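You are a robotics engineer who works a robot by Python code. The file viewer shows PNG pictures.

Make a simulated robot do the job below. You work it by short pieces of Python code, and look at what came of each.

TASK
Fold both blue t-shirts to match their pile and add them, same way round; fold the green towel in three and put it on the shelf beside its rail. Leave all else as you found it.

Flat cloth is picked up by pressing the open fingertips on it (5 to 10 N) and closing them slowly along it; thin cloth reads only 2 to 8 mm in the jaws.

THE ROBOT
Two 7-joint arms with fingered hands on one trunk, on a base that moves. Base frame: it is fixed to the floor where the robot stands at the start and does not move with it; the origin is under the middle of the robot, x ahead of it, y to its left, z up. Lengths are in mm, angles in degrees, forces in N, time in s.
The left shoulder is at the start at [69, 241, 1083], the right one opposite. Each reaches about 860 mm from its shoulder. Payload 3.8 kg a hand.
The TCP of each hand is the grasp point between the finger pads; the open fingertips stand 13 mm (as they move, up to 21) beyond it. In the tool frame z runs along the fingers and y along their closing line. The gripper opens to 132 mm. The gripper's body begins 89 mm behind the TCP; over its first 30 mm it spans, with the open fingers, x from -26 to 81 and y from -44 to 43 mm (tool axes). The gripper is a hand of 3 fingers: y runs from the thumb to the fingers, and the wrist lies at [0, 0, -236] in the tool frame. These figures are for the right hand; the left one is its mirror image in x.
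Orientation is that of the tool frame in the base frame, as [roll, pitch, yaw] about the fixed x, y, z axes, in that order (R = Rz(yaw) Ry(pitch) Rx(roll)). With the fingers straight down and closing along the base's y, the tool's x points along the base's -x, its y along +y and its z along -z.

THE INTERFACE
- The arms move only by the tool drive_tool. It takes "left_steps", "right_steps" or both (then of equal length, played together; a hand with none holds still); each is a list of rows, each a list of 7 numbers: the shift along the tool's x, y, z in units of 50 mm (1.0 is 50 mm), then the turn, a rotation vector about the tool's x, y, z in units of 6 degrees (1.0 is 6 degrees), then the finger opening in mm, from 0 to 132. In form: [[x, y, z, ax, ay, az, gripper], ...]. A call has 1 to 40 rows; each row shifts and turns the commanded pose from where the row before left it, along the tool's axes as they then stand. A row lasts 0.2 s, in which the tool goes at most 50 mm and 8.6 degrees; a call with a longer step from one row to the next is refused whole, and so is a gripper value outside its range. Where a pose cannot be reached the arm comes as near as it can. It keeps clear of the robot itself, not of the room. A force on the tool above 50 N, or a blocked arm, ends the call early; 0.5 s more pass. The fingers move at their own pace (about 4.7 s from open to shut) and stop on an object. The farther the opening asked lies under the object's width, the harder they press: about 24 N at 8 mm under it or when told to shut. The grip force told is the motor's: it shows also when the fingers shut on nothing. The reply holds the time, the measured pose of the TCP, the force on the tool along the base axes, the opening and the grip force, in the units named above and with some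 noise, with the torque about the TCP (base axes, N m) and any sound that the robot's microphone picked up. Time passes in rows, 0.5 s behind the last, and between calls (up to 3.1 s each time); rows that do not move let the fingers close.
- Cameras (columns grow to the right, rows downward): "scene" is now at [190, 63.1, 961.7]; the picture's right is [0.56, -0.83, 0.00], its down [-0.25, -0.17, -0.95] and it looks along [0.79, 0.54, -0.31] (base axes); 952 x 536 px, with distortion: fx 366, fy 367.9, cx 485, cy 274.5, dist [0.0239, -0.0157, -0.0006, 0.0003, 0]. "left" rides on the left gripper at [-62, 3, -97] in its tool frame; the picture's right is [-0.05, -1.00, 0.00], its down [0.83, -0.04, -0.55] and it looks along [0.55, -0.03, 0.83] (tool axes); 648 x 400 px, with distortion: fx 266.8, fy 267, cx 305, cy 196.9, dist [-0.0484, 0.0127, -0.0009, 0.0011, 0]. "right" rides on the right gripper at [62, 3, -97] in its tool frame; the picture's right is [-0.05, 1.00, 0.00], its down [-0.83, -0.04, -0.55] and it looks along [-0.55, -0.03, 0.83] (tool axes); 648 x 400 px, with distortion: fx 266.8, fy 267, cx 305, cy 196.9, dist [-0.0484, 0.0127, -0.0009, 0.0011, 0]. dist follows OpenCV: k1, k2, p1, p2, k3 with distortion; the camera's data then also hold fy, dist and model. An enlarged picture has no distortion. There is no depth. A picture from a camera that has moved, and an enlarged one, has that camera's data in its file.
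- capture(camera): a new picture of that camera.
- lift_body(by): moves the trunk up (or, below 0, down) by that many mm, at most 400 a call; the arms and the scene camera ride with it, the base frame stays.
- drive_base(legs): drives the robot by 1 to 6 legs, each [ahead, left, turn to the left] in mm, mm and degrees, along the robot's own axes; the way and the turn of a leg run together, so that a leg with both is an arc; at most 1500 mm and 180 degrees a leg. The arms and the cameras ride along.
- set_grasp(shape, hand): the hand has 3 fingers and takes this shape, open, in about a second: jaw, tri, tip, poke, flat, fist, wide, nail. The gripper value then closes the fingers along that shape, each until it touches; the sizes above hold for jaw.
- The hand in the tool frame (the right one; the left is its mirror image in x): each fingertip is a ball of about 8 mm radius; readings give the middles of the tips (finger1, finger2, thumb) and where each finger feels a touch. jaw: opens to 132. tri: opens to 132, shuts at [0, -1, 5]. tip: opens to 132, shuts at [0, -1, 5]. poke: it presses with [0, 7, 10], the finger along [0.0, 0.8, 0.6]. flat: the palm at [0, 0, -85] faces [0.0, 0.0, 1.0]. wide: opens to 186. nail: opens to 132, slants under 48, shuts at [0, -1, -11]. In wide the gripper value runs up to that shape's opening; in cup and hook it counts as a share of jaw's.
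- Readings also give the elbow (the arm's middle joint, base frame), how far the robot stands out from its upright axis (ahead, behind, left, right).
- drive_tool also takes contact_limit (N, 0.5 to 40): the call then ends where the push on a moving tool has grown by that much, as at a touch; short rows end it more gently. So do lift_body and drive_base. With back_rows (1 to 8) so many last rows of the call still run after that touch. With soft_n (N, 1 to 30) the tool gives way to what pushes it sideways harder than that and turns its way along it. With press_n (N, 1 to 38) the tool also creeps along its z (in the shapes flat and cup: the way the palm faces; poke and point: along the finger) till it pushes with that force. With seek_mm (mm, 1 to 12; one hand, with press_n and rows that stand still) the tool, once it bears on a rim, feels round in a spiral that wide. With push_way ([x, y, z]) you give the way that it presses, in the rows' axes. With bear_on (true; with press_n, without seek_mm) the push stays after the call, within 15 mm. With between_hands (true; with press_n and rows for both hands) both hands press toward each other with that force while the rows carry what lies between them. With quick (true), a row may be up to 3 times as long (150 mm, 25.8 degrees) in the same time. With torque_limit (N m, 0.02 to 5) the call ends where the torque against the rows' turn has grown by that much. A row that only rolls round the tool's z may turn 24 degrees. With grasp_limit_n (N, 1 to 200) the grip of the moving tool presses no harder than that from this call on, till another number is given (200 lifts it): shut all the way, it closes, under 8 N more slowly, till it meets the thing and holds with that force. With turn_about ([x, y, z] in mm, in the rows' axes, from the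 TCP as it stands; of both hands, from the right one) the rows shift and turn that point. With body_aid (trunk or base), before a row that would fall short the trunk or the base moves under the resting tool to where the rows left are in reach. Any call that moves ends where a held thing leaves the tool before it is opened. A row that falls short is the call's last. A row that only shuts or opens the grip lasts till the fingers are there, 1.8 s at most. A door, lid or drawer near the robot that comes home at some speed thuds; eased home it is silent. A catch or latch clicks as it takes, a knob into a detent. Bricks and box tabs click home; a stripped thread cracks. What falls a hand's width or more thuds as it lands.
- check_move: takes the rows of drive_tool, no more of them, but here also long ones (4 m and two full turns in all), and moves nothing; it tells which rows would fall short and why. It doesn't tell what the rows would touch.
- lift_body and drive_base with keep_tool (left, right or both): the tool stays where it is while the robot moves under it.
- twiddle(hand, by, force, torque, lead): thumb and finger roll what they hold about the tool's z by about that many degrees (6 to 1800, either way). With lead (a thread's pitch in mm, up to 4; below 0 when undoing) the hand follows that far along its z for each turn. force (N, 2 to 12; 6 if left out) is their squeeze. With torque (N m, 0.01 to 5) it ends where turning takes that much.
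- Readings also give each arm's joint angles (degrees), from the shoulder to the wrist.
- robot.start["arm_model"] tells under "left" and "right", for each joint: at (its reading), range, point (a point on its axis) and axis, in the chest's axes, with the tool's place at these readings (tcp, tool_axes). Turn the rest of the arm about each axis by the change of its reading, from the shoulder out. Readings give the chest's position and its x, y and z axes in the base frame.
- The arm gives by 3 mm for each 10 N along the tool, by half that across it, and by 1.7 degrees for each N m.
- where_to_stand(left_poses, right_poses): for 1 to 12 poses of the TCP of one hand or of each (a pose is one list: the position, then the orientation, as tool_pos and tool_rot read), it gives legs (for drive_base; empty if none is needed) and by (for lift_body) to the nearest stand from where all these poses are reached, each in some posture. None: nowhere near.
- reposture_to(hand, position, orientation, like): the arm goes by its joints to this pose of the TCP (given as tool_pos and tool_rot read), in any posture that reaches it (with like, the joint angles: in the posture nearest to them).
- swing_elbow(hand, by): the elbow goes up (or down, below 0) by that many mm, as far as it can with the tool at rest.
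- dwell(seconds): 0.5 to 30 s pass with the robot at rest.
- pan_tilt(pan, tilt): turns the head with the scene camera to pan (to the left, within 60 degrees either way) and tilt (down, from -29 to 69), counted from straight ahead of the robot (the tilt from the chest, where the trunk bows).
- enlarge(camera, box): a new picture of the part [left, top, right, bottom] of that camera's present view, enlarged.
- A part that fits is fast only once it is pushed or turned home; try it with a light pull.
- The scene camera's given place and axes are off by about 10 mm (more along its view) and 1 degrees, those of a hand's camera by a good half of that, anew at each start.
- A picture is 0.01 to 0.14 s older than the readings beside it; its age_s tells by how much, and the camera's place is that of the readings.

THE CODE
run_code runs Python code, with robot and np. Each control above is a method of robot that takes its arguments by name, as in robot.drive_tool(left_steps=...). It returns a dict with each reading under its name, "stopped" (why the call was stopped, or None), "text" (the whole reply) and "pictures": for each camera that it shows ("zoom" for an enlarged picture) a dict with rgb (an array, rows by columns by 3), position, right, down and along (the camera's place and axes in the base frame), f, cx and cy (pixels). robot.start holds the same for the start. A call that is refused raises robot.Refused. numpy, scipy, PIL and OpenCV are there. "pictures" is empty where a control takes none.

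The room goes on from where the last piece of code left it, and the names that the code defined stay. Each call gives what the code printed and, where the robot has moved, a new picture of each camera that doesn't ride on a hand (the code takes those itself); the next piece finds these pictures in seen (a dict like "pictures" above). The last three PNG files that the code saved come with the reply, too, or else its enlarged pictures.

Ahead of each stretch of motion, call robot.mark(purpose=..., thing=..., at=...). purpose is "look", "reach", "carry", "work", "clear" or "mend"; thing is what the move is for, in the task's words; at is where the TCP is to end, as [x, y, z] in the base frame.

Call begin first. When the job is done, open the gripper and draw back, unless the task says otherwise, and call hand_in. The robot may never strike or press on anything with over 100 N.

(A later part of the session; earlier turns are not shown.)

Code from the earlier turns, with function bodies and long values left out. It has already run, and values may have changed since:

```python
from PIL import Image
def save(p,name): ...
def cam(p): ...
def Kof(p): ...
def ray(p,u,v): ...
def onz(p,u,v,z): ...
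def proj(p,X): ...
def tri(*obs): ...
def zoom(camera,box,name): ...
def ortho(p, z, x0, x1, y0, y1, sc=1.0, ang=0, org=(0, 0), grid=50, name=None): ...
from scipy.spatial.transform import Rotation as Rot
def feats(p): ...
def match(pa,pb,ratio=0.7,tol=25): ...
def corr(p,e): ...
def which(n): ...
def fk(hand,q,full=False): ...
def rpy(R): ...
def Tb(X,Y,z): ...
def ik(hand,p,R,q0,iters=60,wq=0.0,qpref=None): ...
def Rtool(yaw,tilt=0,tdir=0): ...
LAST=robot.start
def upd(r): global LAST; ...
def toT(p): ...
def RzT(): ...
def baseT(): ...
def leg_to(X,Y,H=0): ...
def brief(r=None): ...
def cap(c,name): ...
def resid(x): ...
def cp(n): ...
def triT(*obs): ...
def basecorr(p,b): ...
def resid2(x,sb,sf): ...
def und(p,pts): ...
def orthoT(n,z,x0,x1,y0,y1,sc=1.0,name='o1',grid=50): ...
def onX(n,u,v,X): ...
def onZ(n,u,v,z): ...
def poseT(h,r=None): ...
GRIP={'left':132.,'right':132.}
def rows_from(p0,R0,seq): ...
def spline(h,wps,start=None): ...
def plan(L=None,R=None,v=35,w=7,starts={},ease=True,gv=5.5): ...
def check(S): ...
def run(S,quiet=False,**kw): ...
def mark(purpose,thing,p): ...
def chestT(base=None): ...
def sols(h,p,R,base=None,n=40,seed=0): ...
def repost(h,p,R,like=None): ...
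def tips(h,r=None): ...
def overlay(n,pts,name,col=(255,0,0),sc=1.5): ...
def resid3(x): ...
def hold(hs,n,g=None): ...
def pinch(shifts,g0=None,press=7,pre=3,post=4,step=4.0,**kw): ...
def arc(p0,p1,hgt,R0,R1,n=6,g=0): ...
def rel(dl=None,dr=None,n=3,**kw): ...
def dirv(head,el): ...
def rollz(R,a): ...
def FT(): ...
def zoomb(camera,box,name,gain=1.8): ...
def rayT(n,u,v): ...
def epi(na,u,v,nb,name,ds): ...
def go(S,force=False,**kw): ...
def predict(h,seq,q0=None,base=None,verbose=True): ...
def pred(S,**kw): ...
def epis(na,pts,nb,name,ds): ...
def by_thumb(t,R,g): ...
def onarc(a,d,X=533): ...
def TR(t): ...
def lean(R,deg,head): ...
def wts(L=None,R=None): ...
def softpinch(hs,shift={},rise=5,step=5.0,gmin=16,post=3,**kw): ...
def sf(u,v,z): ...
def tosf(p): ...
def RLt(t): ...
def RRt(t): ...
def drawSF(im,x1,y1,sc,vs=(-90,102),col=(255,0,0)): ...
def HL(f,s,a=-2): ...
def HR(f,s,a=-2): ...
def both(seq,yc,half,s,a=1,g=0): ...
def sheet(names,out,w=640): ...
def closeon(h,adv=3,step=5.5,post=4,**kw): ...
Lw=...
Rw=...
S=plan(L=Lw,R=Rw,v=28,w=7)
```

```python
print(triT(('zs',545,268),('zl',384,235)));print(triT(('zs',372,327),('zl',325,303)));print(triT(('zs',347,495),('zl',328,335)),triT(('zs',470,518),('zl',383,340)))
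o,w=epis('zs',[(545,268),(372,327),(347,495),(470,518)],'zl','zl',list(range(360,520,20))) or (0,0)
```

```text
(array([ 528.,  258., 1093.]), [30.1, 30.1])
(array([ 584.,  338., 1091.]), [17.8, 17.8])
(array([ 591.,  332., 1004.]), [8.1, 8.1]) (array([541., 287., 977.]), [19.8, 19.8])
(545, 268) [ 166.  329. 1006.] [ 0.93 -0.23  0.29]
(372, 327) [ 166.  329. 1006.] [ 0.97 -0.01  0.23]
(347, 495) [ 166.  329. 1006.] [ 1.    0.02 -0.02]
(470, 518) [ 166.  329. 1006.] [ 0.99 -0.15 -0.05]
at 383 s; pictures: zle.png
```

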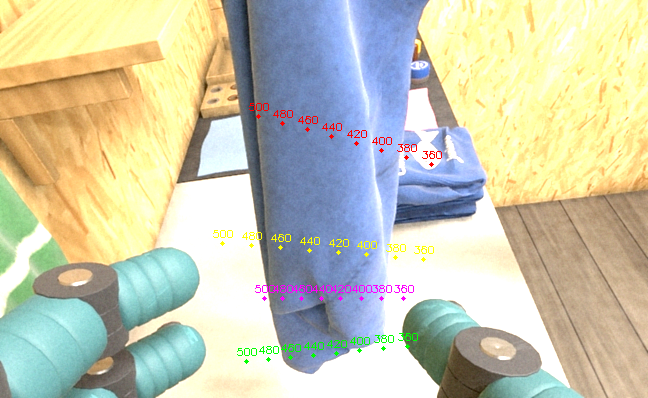

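```python
def Rfwd(head,down,roll=0):
    """fingers toward heading, dipped by down; tool x downward, tool y to the left; then rolled about z"""
    h=np.radians(head);d=np.radians(down);z=np.array([np.cos(h)*np.cos(d),np.sin(h)*np.cos(d),-np.sin(d)]);y=np.array([-np.sin(h),np.cos(h),0])
    return np.array([np.cross(y,z),y,z]).T@Rot.from_euler('z',roll,degrees=True).as_matrix()
RRh=Rfwd(-15,22);RLh=Rfwd(-18,15)
Rw=[((615,262,1388),Rfwd(0,24,-42),0),((635,268,1385),RRh,0)]
Lw=[((520,420,1180),Rfwd(-55,16),54),((490,330,1145),RLh,54)]
S=plan(L=Lw,R=Rw,v=28,w=6);P=pred(S);print(check(S))
print([np.degrees(Rot.from_matrix(poseT('right')[1].T@w[1]).as_rotvec()).round(0) for w in Rw])
print([(j['at'],j['range']) for j in robot.start['arm_model']['right']['joints']] if 'joints' in robot.start['arm_model']['right'] else robot.start['arm_model']['right'])
```

```text
left max err 0.1 lowest elbow [ 279.  790. 1073.] end elbow [ 366.  674. 1128.] end q [ 109.   53.  -48.  140. -145.   99.  -11.]
right max err 0.1 lowest elbow [ 327.  -12. 1291.] end elbow [ 313.   88. 1327.] end q [154.  36. -74.  62.  56. -96. -26.]
every row is in reach
left fingertips at the last pose, as now bent (base frame): [[427.0, 454.0, 1155.0], [421.0, 455.0, 1132.0], [415.0, 384.0, 1144.0]]
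right fingertips at the last pose, as now bent (base frame): [[569.0, 395.0, 1372.0], [578.0, 393.0, 1395.0], [570.0, 383.0, 1385.0]]
[array([  13.,   -9., -132.]), array([ 16., -24., -83.])]
{'at': [168.66, 43.65, -77.77, 75.11, 143.11, -115.08, -7.08], 'range': [[-66.0, 170.0], [-23.0, 147.0], [-147.0, 147.0], [2.0, 144.0], [-164.0, 164.0], [-115.0, 115.0], [-172.0, 172.0]], 'point': [[20.0, -173.9, 0.0], [24.0, -231.0, 38.6], [41.0, -247.1, 132.4], [77.2, -255.8, 357.0], [76.2, -182.3, 424.4], [61.5, -0.4, 511.9], [84.4, -0.5, 461.9]], 'axis': [[0.0, -0.9553, 0.2955], [0.9805, -0.0581, -0.1879], [0.1761, -0.1663, 0.9702], [-0.9768, -0.1516, 0.1513], [-0.0726, 0.8989, 0.4321], [0.9022, -0.1255, 0.4127], [0.4159, -0.0008, -0.9094]], 'slides': [False, False, False, False, False, False, False], 'tcp': [159.8, -0.6, 296.9], 'tool_axes': [[-0.9094, 0.0022, -0.4159], [0.0023, 1.0, 0.0002], [0.4159, -0.0008, -0.9094]]}
at 386 s; pictures: scene
```

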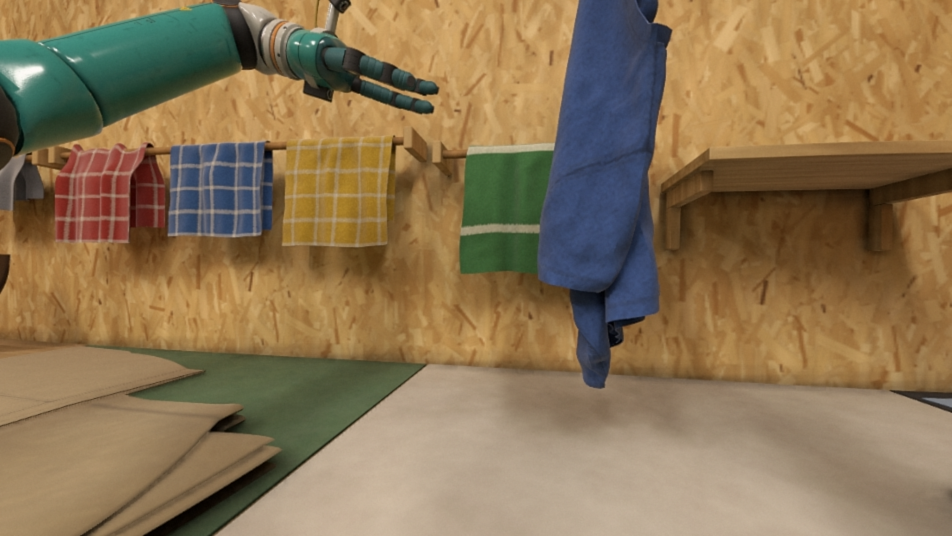

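```python
Rw=[((615,262,1388),Rfwd(0,24,42),0),((635,268,1385),RRh,0)]
Lw=[((550,450,1190),Rfwd(-65,16),54),((520,410,1160),Rfwd(-42,15),54)]
S=plan(L=Lw,R=Rw,v=28,w=6);P=pred(S)
mark('reach','other shoulder of the second blue t-shirt',(600,285,1115))
r=go(S);cap('scene','s');cap('left','l');None
```

```text
left max err 0.3 lowest elbow [ 286.  784. 1075.] end elbow [ 237.  819. 1118.] end q [  84.   84.  -27.  131. -113.   44.  -48.]
right max err 0.3 lowest elbow [ 327.  -10. 1292.] end elbow [ 308.   87. 1333.] end q [156.  36. -77.  62.  58. -94. -25.]
t 390.4 stopped None baseT [ -8.84 303.74   0.3 ] chest [-34.1, 305.1, 1092.1]
  left T [ 520.   409.9 1158.9] z [ 0.72 -0.65 -0.26] y [ 0.67  0.74 -0.  ] F [ 0.63 -0.43 -0.1 ] gap 53.6 grip 0.0 q [83.9, 84.5, -28.5, 131.4, -113.1, 43.3, -47.0] elb [ 235.  821. 1121.]
  right T [ 634.8  268.  1385.3] z [ 0.9  -0.24 -0.37] y [ 0.26  0.97 -0.  ] F [ 0.77  1.27 -1.5 ] gap 2.6 grip 24.4 q [155.9, 36.3, -77.8, 61.8, 59.0, -93.9, -25.1] elb [ 307.   87. 1335.]
at 391 s; pictures: scene, s.png, l.png
```

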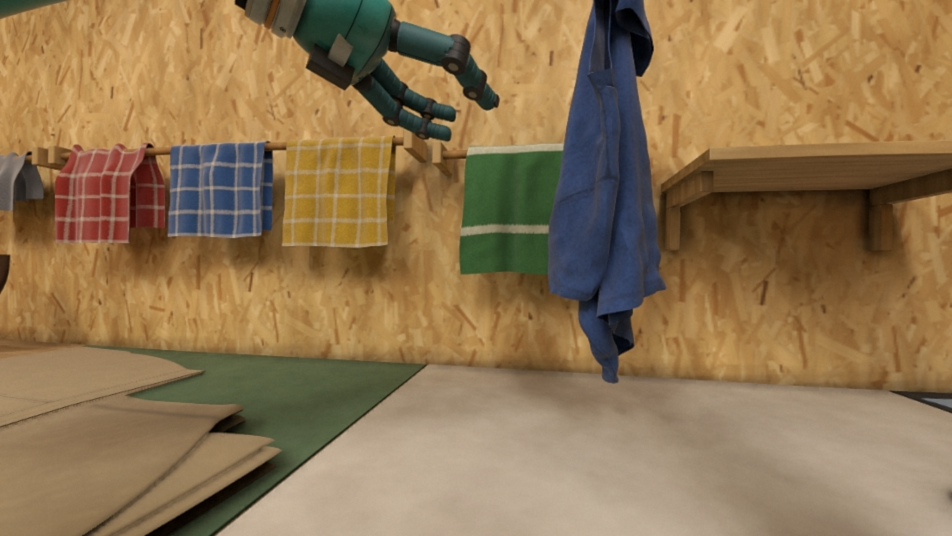

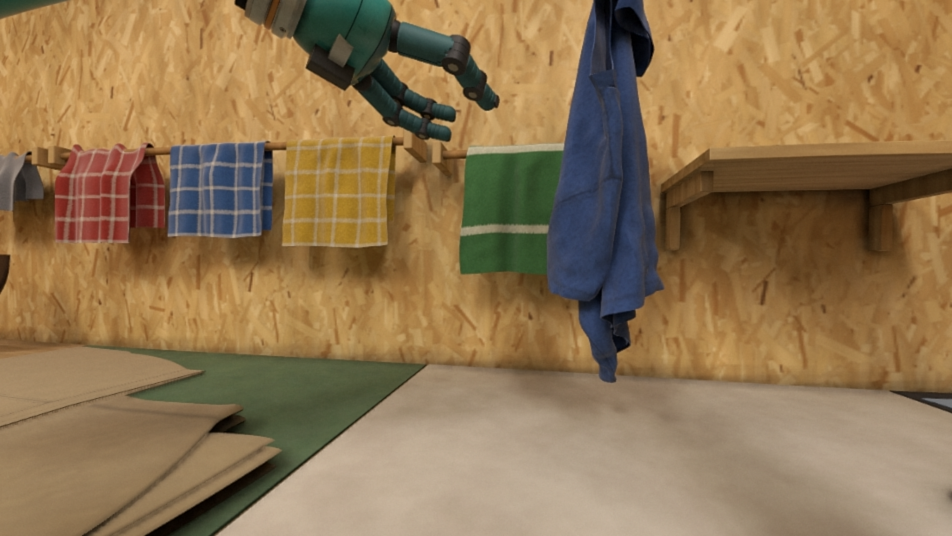

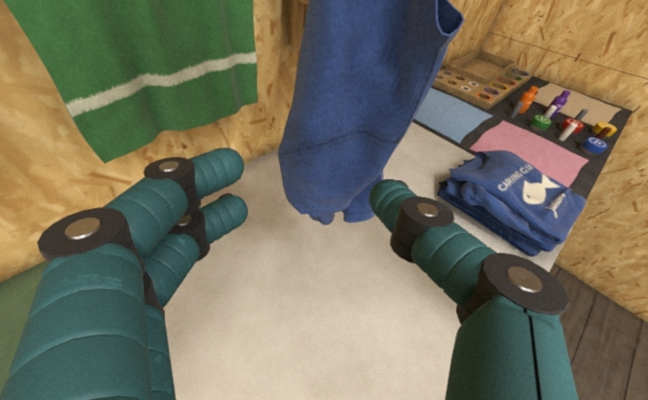

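```python
zoomb('scene',[510,40,710,320],'zs',2.0);zoomb('left',[260,0,480,230],'zl',2.0);None
```

```text
at 392 s; pictures: zs.png, zl.png
```

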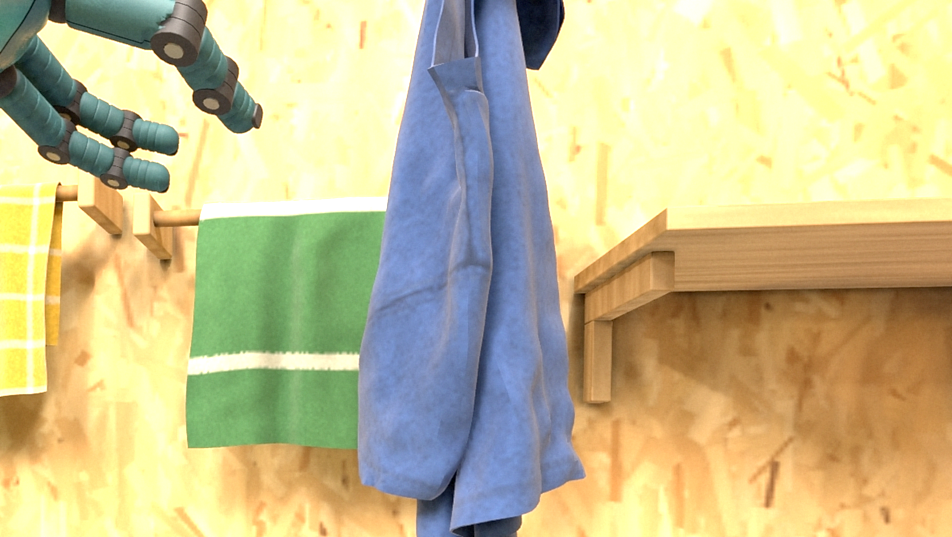

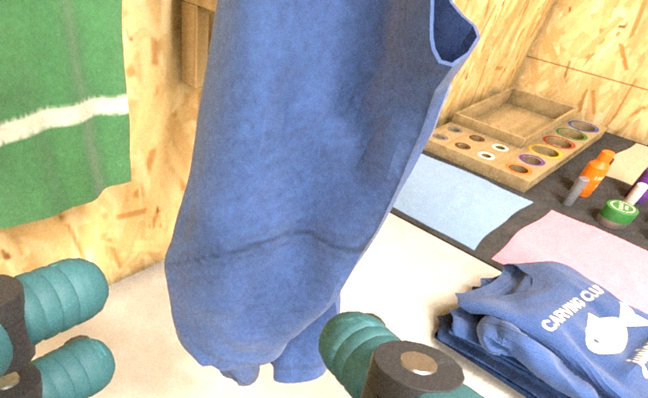

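```python
print(triT(('zs',470,265),('zl',360,249)),triT(('zs',447,280),('zl',303,233)),triT(('zs',372,315),('zl',170,264)),triT(('zs',430,68),('zl',447,63)),triT(('zs',476,58),('zl',479,35)))
o,w=rayT('zs',490,266);print(o+w*np.array([[410],[430],[450]]))
```

```text
(array([ 557.,  269., 1102.]), [1.3, 1.3]) (array([ 588.,  278., 1100.]), [0.4, 0.4]) (array([ 632.,  329., 1083.]), [11.5, 11.5]) (array([ 541.,  293., 1199.]), [1.5, 1.5]) (array([ 543.,  271., 1204.]), [1.3, 1.3])
[[ 558.88  259.74 1100.74]
 [ 578.05  256.37 1105.33]
 [ 597.22  252.99 1109.92]]
at 392 s; pictures: none, as the robot has not moved
```

```python
RLg=Rfwd(-10,14);tg=np.array([570,267,1100.])
Lw=[((500,330,1135),Rfwd(-24,15),50),(tg-RLg[:,2]*48,RLg,46),(tg,RLg,44)]
S=plan(L=Lw,v=[28,24,16],w=6);P=pred(S)
mark('reach','other shoulder of the second blue t-shirt',tg)
r=go(S);cap('scene','s');cap('left','l');None
```

```text
left max err 0.2 lowest elbow [ 391.  596. 1094.] end elbow [ 391.  596. 1094.] end q [ 108.   38.  -60.  120. -163.   98.  -10.]
t 394.5 stopped None baseT [ -8.84 303.74   0.3 ] chest [-33.3, 305.2, 1091.1]
  left T [ 571.1  267.4 1099.6] z [ 0.96 -0.17 -0.24] y [0.17 0.99 0.  ] F [0.92 0.02 0.  ] gap 44.2 grip 0.0 q [120.4, 42.8, -74.1, 119.7, -155.1, 92.6, 2.9] elb [ 384.  603. 1162.]
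  right T [ 635.1  267.8 1385.5] z [ 0.9  -0.24 -0.37] y [ 0.26  0.97 -0.  ] F [ 0.61  1.   -1.2 ] gap 2.6 grip 23.9 q [156.2, 36.3, -77.7, 61.5, 59.0, -93.9, -25.2] elb [ 306.   87. 1334.]
at 395 s; pictures: scene, s.png, l.png
```

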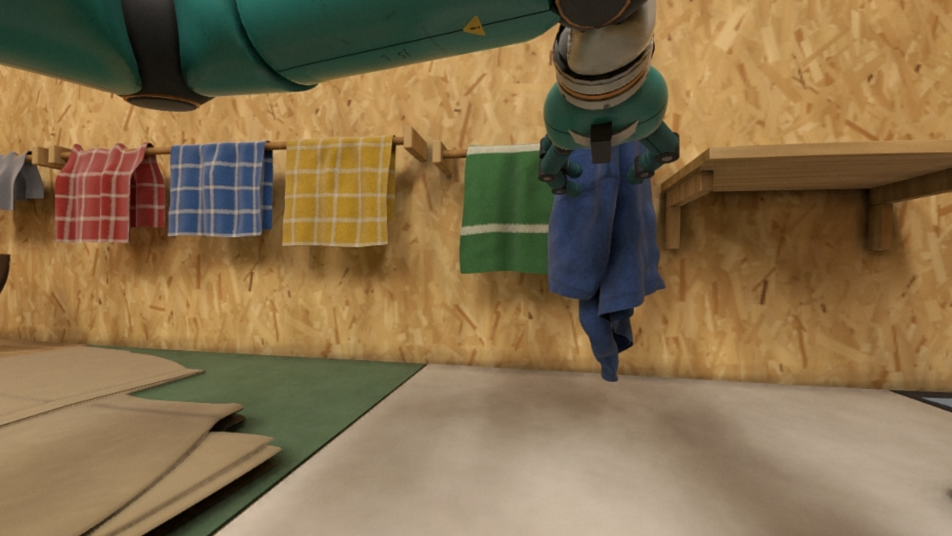

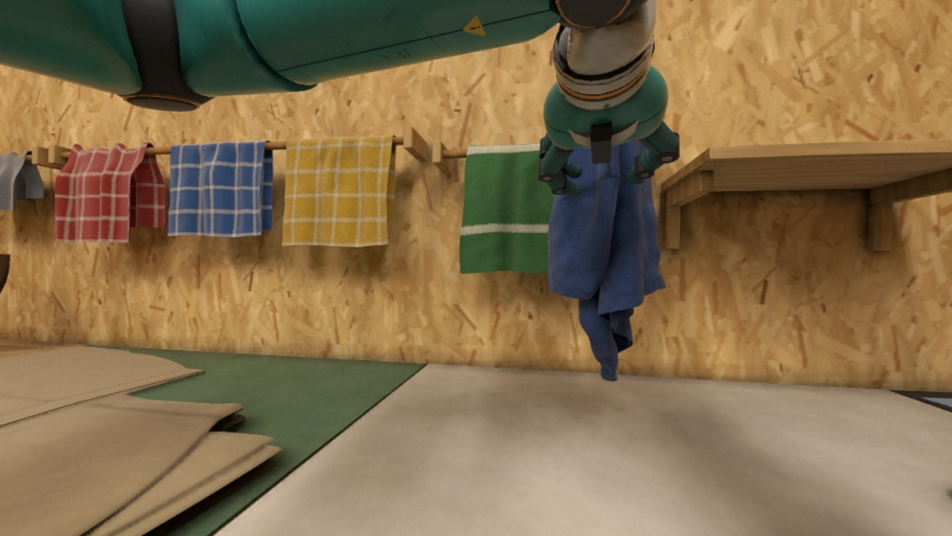

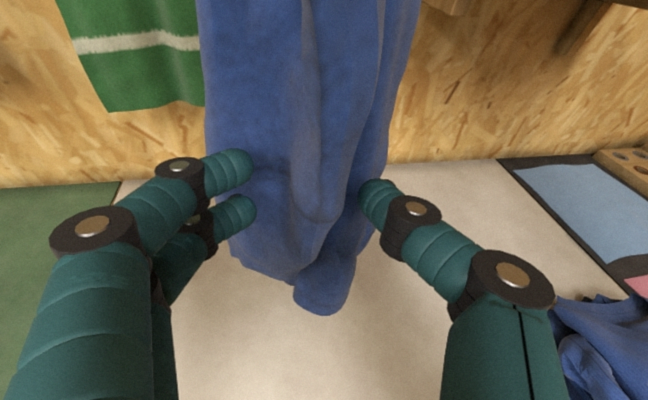

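```python
r=closeon('left',4);print(LAST['left_fingertips'])
if LAST['left_finger_gap']>2:
    Lw=[((590,340,1150),Rfwd(-14,17,28),0),((608,415,1230),Rfwd(-17,20,58),0),((620,450,1325),HL(66,18,0),0)]
    Rw=[((630,220,1385),Rfwd(-4,22,28),0),((625,185,1365),Rfwd(8,22,58),0),((620,175,1325),HR(66,18,0),0)]
    S=plan(L=Lw,R=Rw,v=24,w=6);P=pred(S);print([round(np.linalg.norm(a[0]-b[0])) for a,b in zip(S['left'],S['right'])])
    mark('work','spread the second blue t-shirt by its shoulders',Lw[-1][0])
    r=go(S);cap('scene','s');cap('left','l');cap('right','r')
```

```text
t 397.9 stopped None baseT [ -8.84 303.74   0.3 ] chest [-33.4, 305.3, 1091.2]
  left T [ 574.2  266.6 1099.1] z [ 0.96 -0.17 -0.24] y [ 0.17  0.99 -0.  ] F [ 0.78 -0.67  0.2 ] gap 7.3 grip 24.1 q [120.2, 42.7, -74.2, 119.1, -155.3, 92.0, 2.7] elb [ 385.  603. 1161.]
  right T [ 634.9  268.  1385.3] z [ 0.9  -0.24 -0.37] y [ 0.26  0.97 -0.  ] F [ 0.61  1.   -1.3 ] gap 2.6 grip 24.0 q [156.2, 36.3, -77.7, 61.6, 59.0, -93.9, -25.2] elb [ 306.   87. 1334.]
[[-11.8, 8.0, 3.0], [12.8, 7.5, 3.4], [0.2, -3.8, 0.9]]
left max err 0.2 lowest elbow [ 381.  612. 1167.] end elbow [ 257.  739. 1282.] end q [ 147.   76.  -79.   95.  -97.   60. -130.]
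right max err 0.2 lowest elbow [ 307. -111. 1235.] end elbow [ 307. -111. 1235.] end q [129.  69. -51.  95.  72. -74.  49.]
[289, 282, 276, 271, 268, 266, 265, 265, 266, 267, 267, 267, 267, 268, 270, 272, 274, 275]
t 402.0 stopped None baseT [ -8.84 303.74   0.3 ] chest [-33.9, 305.0, 1092.2]
  left T [ 619.2  448.9 1326.1] z [ 0.87 -0.31 -0.39] y [ 0.4  -0.    0.91] F [ 0.9  -0.59 -0.5 ] gap 5.7 grip 24.1 q [146.2, 75.4, -76.8, 95.5, -98.0, 61.0, -129.8] elb [ 259.  738. 1281.]
  right T [ 620.2  175.2 1324.6] z [ 0.87  0.31 -0.38] y [0.4  0.   0.92] F [ 0.22  1.59 -0.6 ] gap 2.6 grip 23.7 q [128.9, 69.2, -50.3, 95.5, 71.8, -74.5, 48.5] elb [ 308. -110. 1235.]
at 404 s; pictures: scene, s.png, l.png, r.png
```

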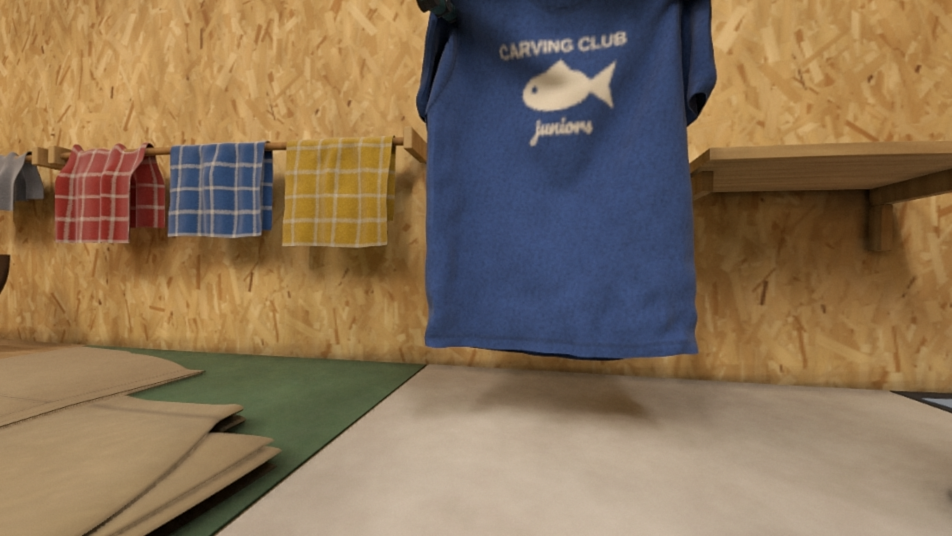

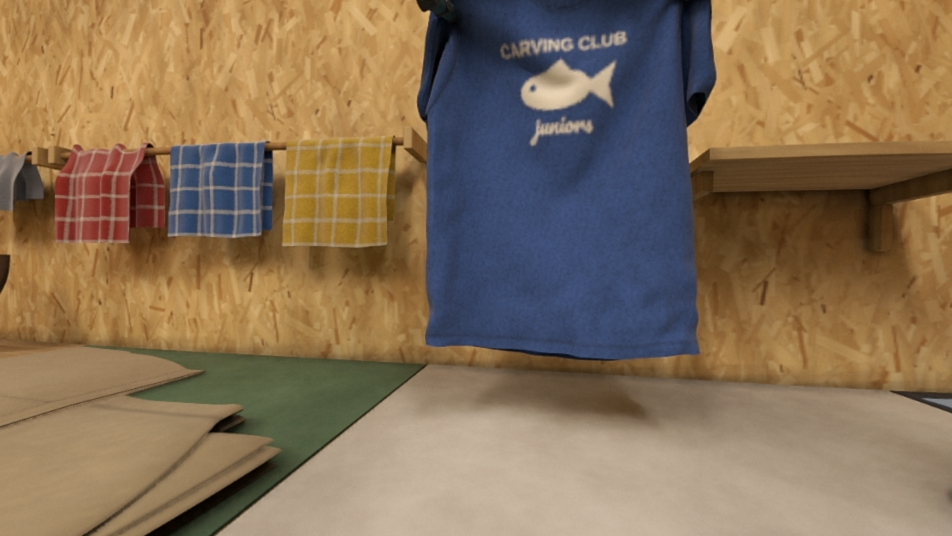

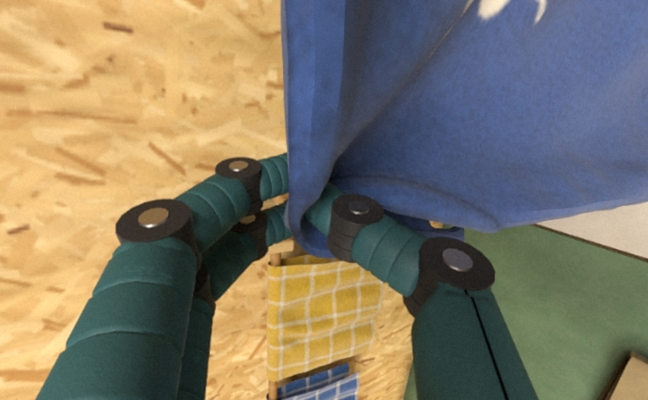

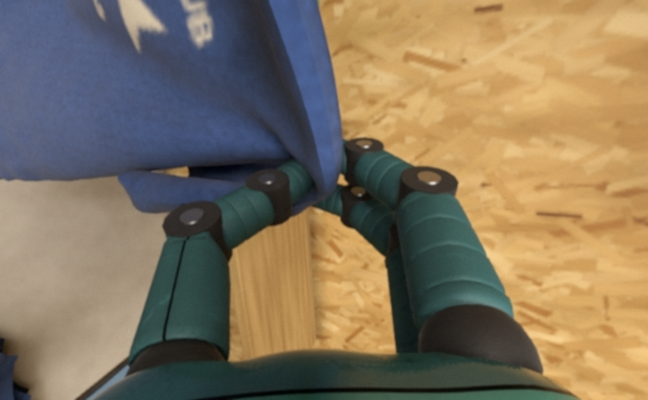

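```python
print(onX('s',426,345,635),onX('s',698,352,635),onX('s',590,358,645))
Lw,Rw=both([(720,1298,69),(795,1258,72),(797,1222,70),(760,1188,63),(680,1112,45),(600,1035,26),(530,968,10)],320,137,18,a=0)
S=plan(L=Lw,R=Rw,v=[24,20,12,16,22,22,22],w=5);P=pred(S);print(len(S['left']));print(check(S))
print(np.array([p[2] for p in P['right']]).round(0)[::4])
```

```text
[635. 486. 906.] [635. 152. 914.] [645. 273. 898.]
left max err 0.3 lowest elbow [ 295.  756. 1196.] end elbow [ 295.  756. 1196.] end q [ 122.   75.  -86.  104.  -71.   67. -128.]
right max err 0.3 lowest elbow [ 326. -132. 1126.] end elbow [ 326. -132. 1126.] end q [103.  68. -57. 104.  97. -81.  60.]
31
every row is in reach
left fingertips at the last pose, as now bent (base frame): [[440.0, 543.0, 969.0], [435.0, 565.0, 963.0], [426.0, 553.0, 967.0]]
right fingertips at the last pose, as now bent (base frame): [[487.0, 299.0, 969.0], [491.0, 276.0, 963.0], [478.0, 284.0, 966.0]]
[[ 312. -107. 1233.]
 [ 342.  -74. 1213.]
 [ 364.  -43. 1193.]
 [ 366.  -52. 1173.]
 [ 353.  -80. 1169.]
 [ 341. -103. 1161.]
 [ 333. -117. 1151.]
 [ 328. -129. 1134.]]
at 407 s; pictures: scene
```

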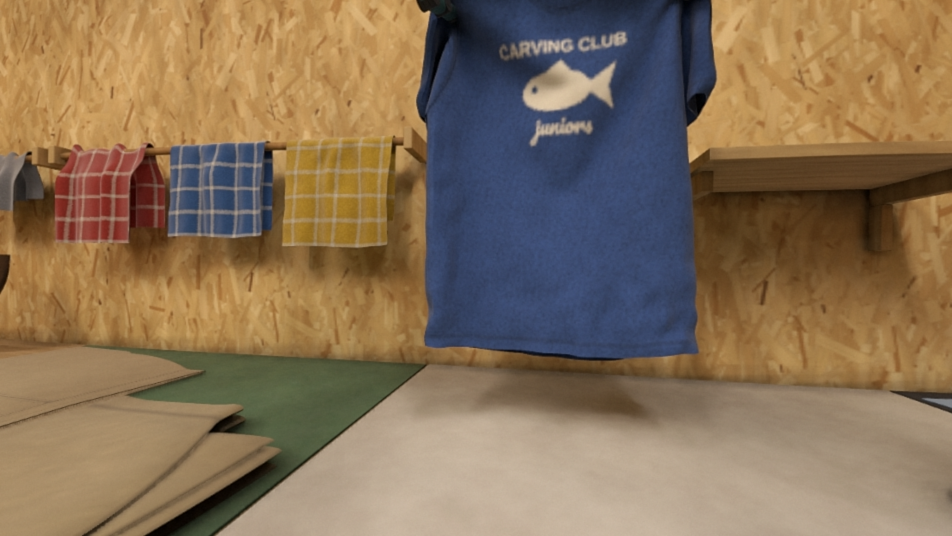

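```python
Lw,Rw=both([(720,1298,69),(794,1260,72),(797,1225,70),(762,1197,63),(680,1120,45)],320,137,18,a=0)
S=plan(L=Lw,R=Rw,v=[24,18,11,15,20],w=5)
mark('work','lay the second blue t-shirt face down',(385,183,830))
r=go(S);cap('scene','s');cap('right','r');None
```

```text
t 412.5 stopped None baseT [ -8.84 303.74   0.3 ] chest [-33.9, 305.2, 1092.7]
  left T [ 680.   457.8 1119.8] z [ 0.67 -0.31 -0.67] y [0.71 0.   0.71] F [ 0.22 -0.45  0.  ] gap 5.5 grip 24.2 q [129.4, 70.7, -82.3, 89.6, -90.0, 55.0, -134.4] elb [ 304.  730. 1224.]
  right T [ 679.   183.5 1120.3] z [ 0.67  0.31 -0.67] y [ 0.71 -0.    0.71] F [ 0.22  1.08 -0.3 ] gap 2.6 grip 24.0 q [113.9, 63.8, -56.5, 89.9, 76.7, -69.6, 48.4] elb [ 341. -101. 1168.]
at 414 s; pictures: scene, s.png, r.png
```

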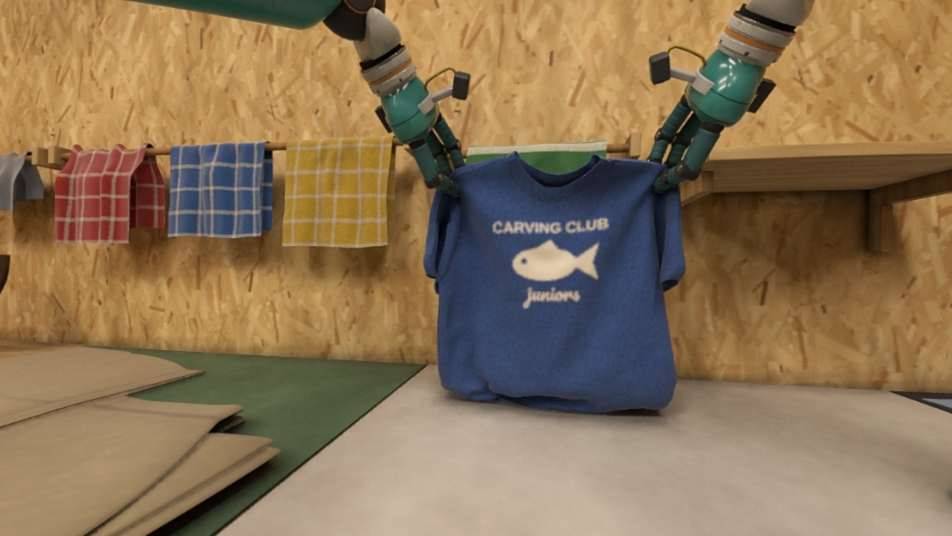

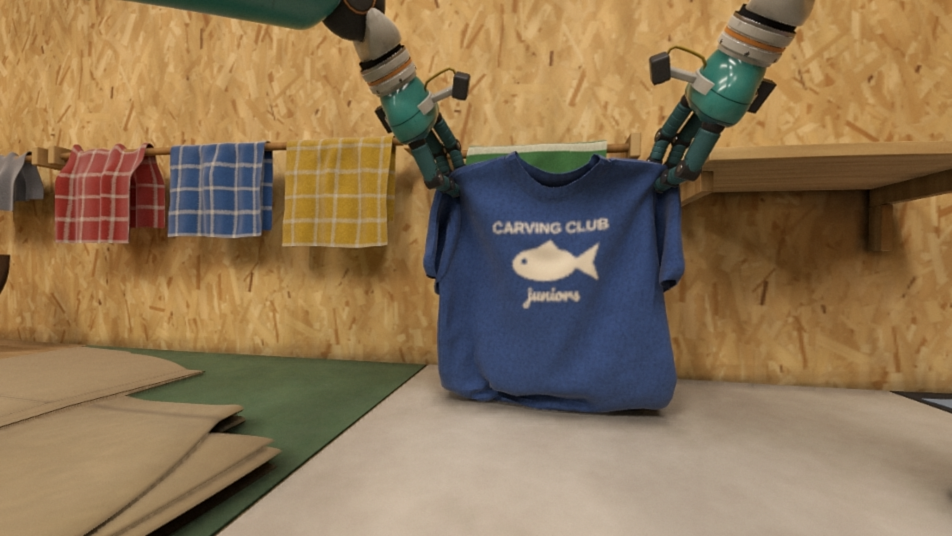

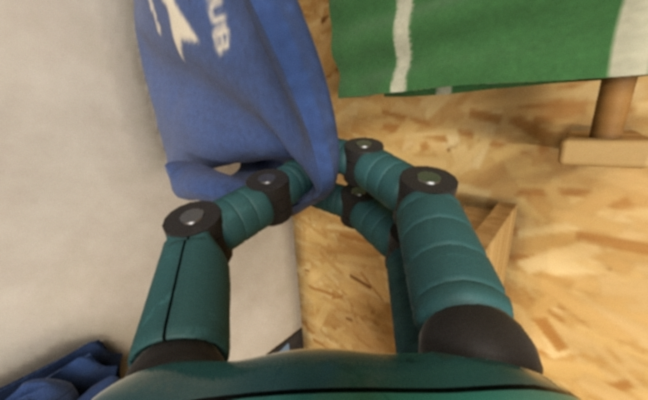

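```python
zoomb('scene',[420,320,700,440],'zs',2.4);print(onZ('s',560,408,802),onZ('s',460,399,802),onZ('s',650,410,802))
```

```text
[729.1 305.9 802. ] [735.3 462.2 802. ] [749.7 173.2 802. ]
at 417 s; pictures: zs.png
```

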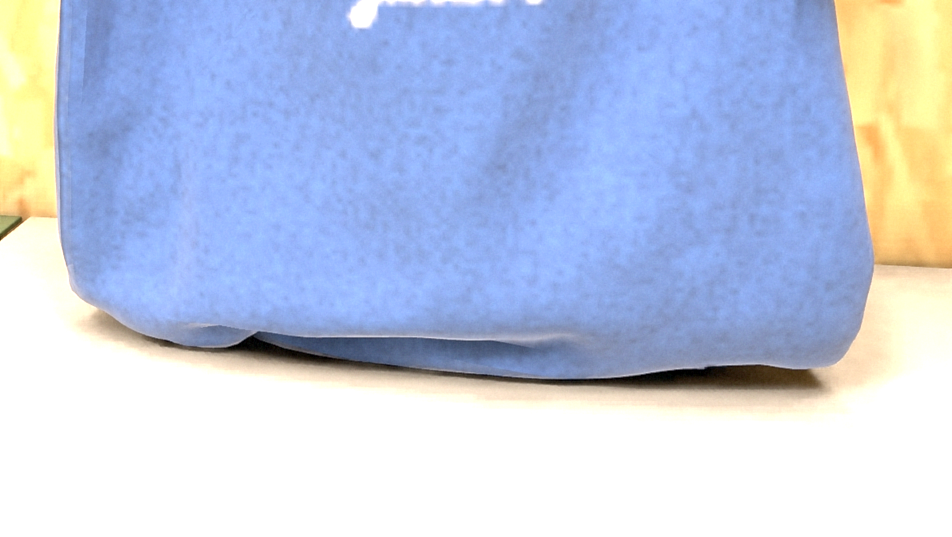

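```python
Lw,Rw=both([(632,1112,36),(575,1062,22),(505,982,6)],320,137,16,a=0)
S=plan(L=Lw,R=Rw,v=[18,20,20],w=5);P=pred(S)
r=go(S);cap('scene','s');cap('right','r');cap('left','l');None
```

```text
left max err 0.2 lowest elbow [ 292.  754. 1206.] end elbow [ 292.  754. 1206.] end q [ 125.   75.  -86.  106.  -68.   72. -125.]
right max err 0.2 lowest elbow [ 327. -129. 1139.] end elbow [ 327. -129. 1139.] end q [106.  68. -58. 105. 102. -85.  63.]
t 423.5 stopped None baseT [ -8.84 303.74   0.3 ] chest [-33.8, 305.1, 1092.2]
  left T [506.  457.2 982. ] z [ 0.1  -0.27 -0.96] y [0.99 0.   0.1 ] F [ 0.43  0.12 -0.7 ] gap 4.4 grip 24.0 q [124.2, 75.1, -84.6, 105.4, -68.0, 72.6, -125.0] elb [ 294.  754. 1203.]
  right T [505.5 182.5 981.9] z [ 0.1   0.28 -0.96] y [0.99 0.   0.1 ] F [ 0.24  0.67 -0.1 ] gap 2.6 grip 24.0 q [105.5, 68.0, -57.3, 105.2, 101.5, -85.8, 62.7] elb [ 327. -129. 1137.]
at 425 s; pictures: scene, s.png, r.png, l.png
```

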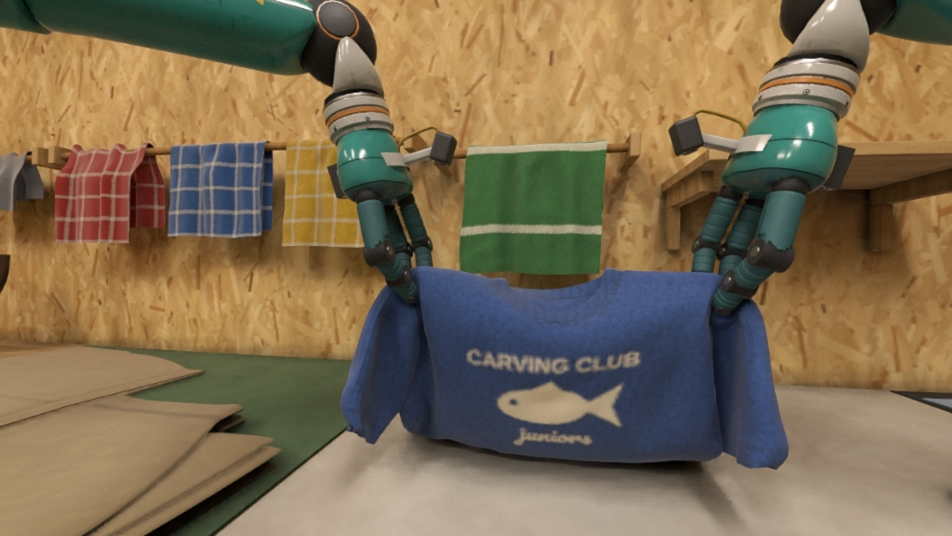

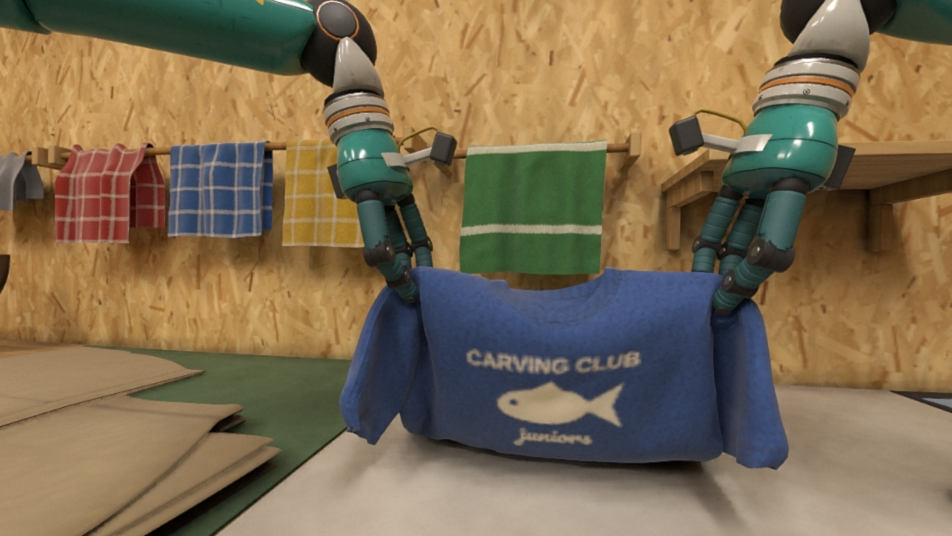

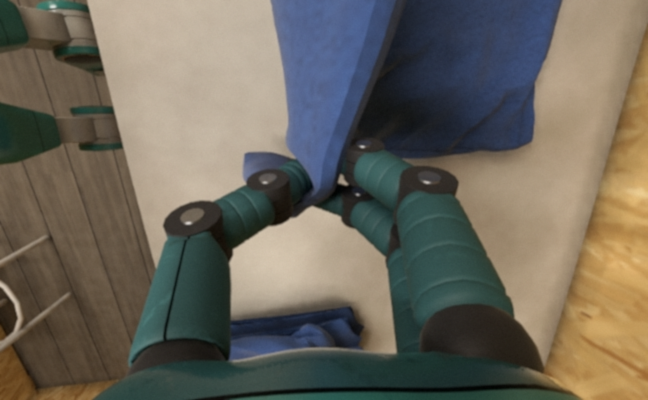

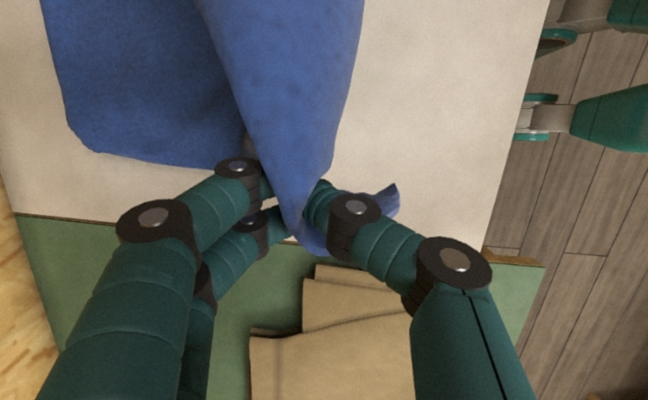

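```python
a=orthoT('r',805,400,920,100,560,1.3,None);c=orthoT('l',805,400,920,100,560,1.3,None)
Image.fromarray(np.clip(np.concatenate([a,c],1)*1.4,0,255).astype(np.uint8)).save('o1.png')
zoomb('right',[380,0,600,180],'zr',2.2);zoomb('left',[20,0,250,180],'zl',2.2);None
```

```text
at 429 s; pictures: o1.png, zr.png, zl.png
```

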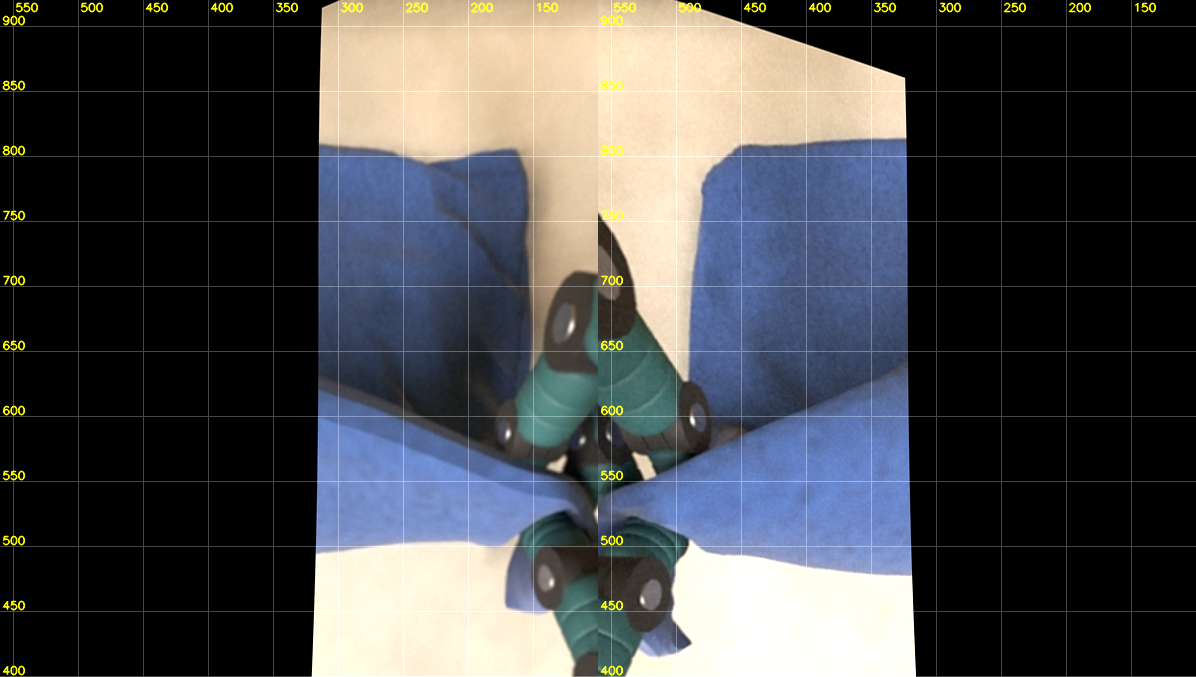

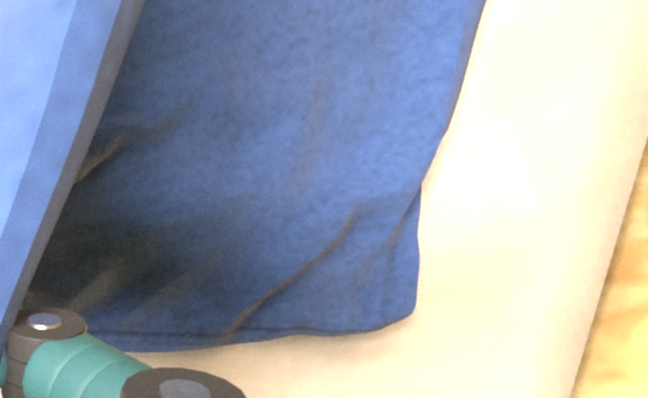

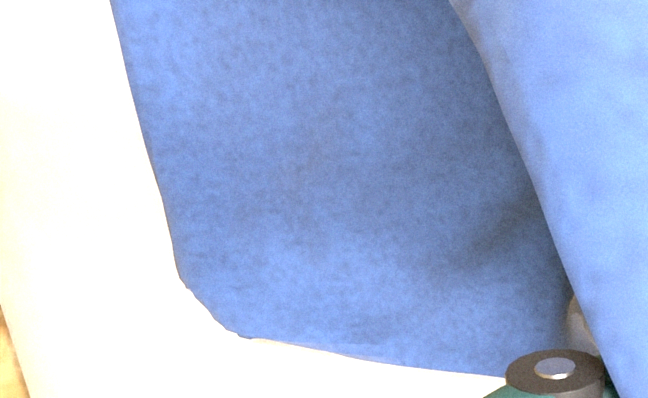

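```python
Lw,Rw=both([(458,932,4,0,135),(412,876,8,0,135),(386,832,26,0,139)],320,137,16,a=0)
S=plan(L=Lw,R=Rw,v=[18,18,14],w=5);P=pred(S)
r=go(S);r=upd(robot.pan_tilt(pan=0,tilt=25));cap('scene','s');cap('right','r');cap('left','l');None
```

```text
left max err 56.6 lowest elbow [ 262.  794. 1169.] end elbow [ 291.  682. 1298.] end q [ 154.   62. -146.  143. -154.   27.  -44.]
right max err 32.6 lowest elbow [211. -54. 821.] end elbow [204. -67. 823.] end q [  44.   32.  -14.  143.   41. -114.   54.]
NOT RUN: ['left hand would fall short: row 12 (row 12: joint 4 at its end (1 is at the shoulder); short by 11.0 mm and 4.0 degrees; another posture of the arm reaches the last pose; with body_aid the robot looks for a place from which the rows are in reach)', 'right hand would fall short: row 12, 13 (row 12: joint 4 at its end (1 is at the shoulder); short by 5.0 mm and 2.0 degrees; another posture of the arm reaches the last pose; with body_aid the robot looks for a place from which the rows are in reach)']
at 435 s; pictures: scene, s.png, r.png, l.png
```

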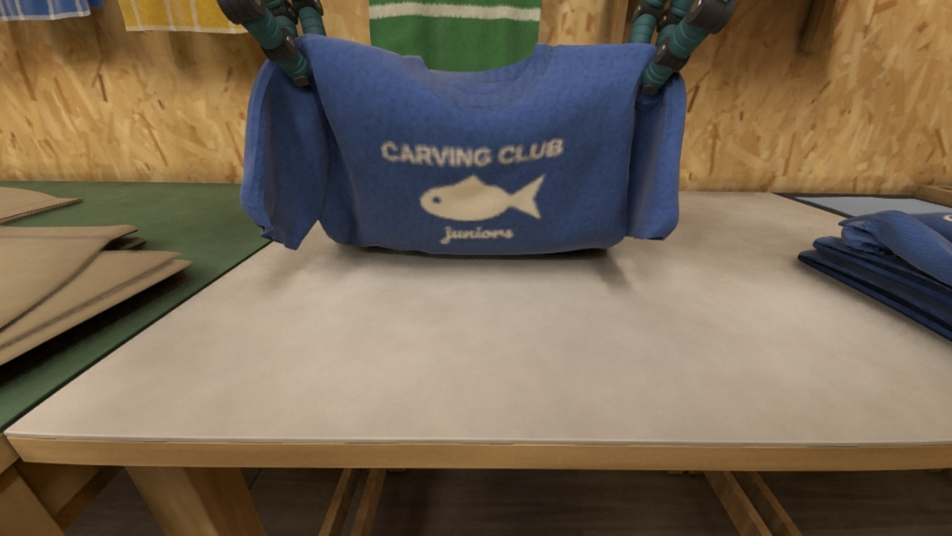

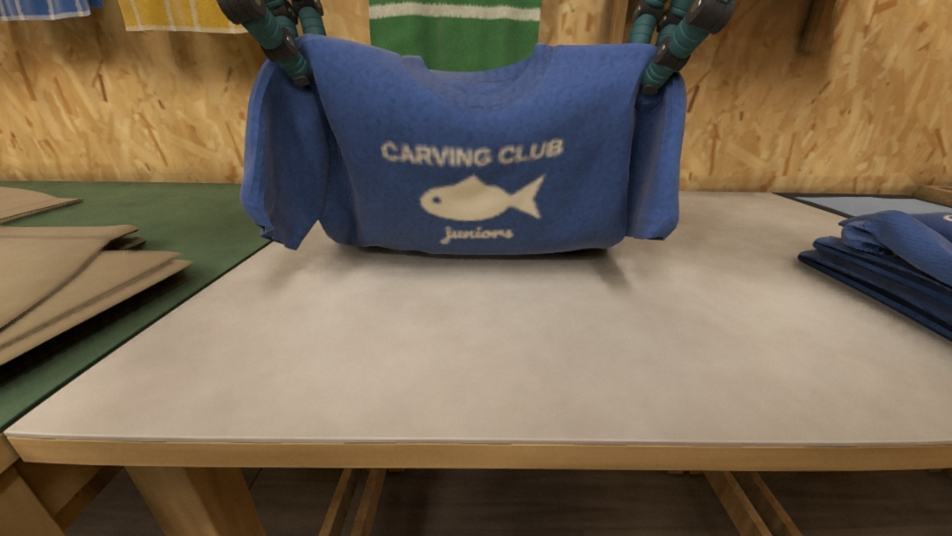

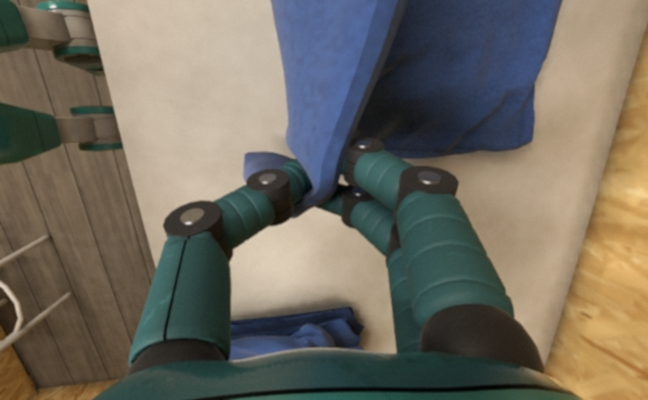

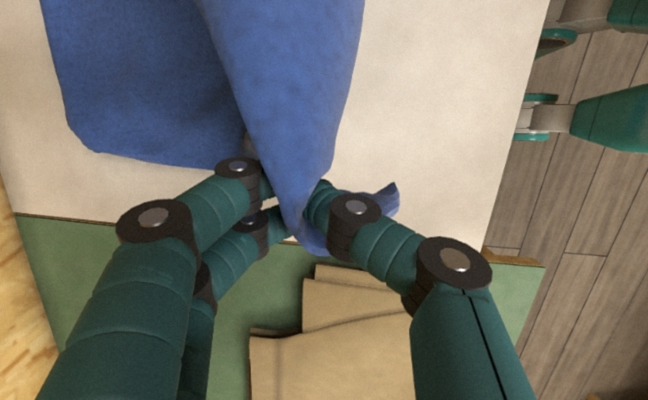

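```python
r=upd(robot.drive_base(legs=[leg_to(-95,312,0)],keep_tool='both'));brief(r)
Lw,Rw=both([(458,932,8,0,135),(412,878,22,0,136),(384,836,44,0,139)],320,137,16,a=0)
S=plan(L=Lw,R=Rw,v=[18,18,14],w=5);P=pred(S)
r=go(S);cap('scene','s');cap('right','r');cap('left','l');None
```

```text
t 441.2 stopped None baseT [-97.33 314.14   0.2 ] chest [-119.2, 296.2, 1091.5]
  left T [505.6 458.1 982.3] z [ 0.1  -0.28 -0.96] y [ 0.99 -0.    0.11] F [ 0.27 -0.16  0.  ] gap 3.9 grip 23.8 q [123.5, 63.8, -85.4, 82.3, -66.4, 75.8, -136.9] elb [ 251.  712. 1193.]
  right T [506.6 184.1 982.1] z [ 0.1   0.28 -0.96] y [ 0.99 -0.    0.11] F [ 0.18  0.88 -0.2 ] gap 2.6 grip 23.7 q [108.8, 58.9, -60.1, 82.0, 99.4, -88.0, 48.5] elb [ 270.  -78. 1134.]
left max err 0.2 lowest elbow [ 193.  799. 1114.] end elbow [ 193.  799. 1114.] end q [  99.   78.  -95.  142. -159.   59.  -74.]
right max err 0.2 lowest elbow [ 183. -177. 1044.] end elbow [ 183. -177. 1044.] end q [ 77.  74. -68. 142.  26. -67.  93.]
t 444.9 stopped None baseT [-97.43 314.16   0.2 ] chest [-119.2, 296.2, 1092.0]
  left T [383.5 459.1 835.5] z [ 0.67 -0.27 -0.69] y [ 0.72 -0.    0.69] F [ 0.25 -0.26  0.3 ] gap 3.9 grip 24.8 q [98.4, 78.1, -94.0, 142.0, -158.7, 59.4, -74.5] elb [ 193.  799. 1112.]
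  right T [384.5 180.9 835.6] z [ 0.67  0.28 -0.69] y [ 0.72 -0.    0.69] F [0.75 1.18 0.  ] gap 2.6 grip 23.6 q [76.0, 73.6, -67.0, 141.6, 26.0, -67.3, 92.3] elb [ 181. -177. 1041.]
at 446 s; pictures: scene, s.png, r.png, l.png
```

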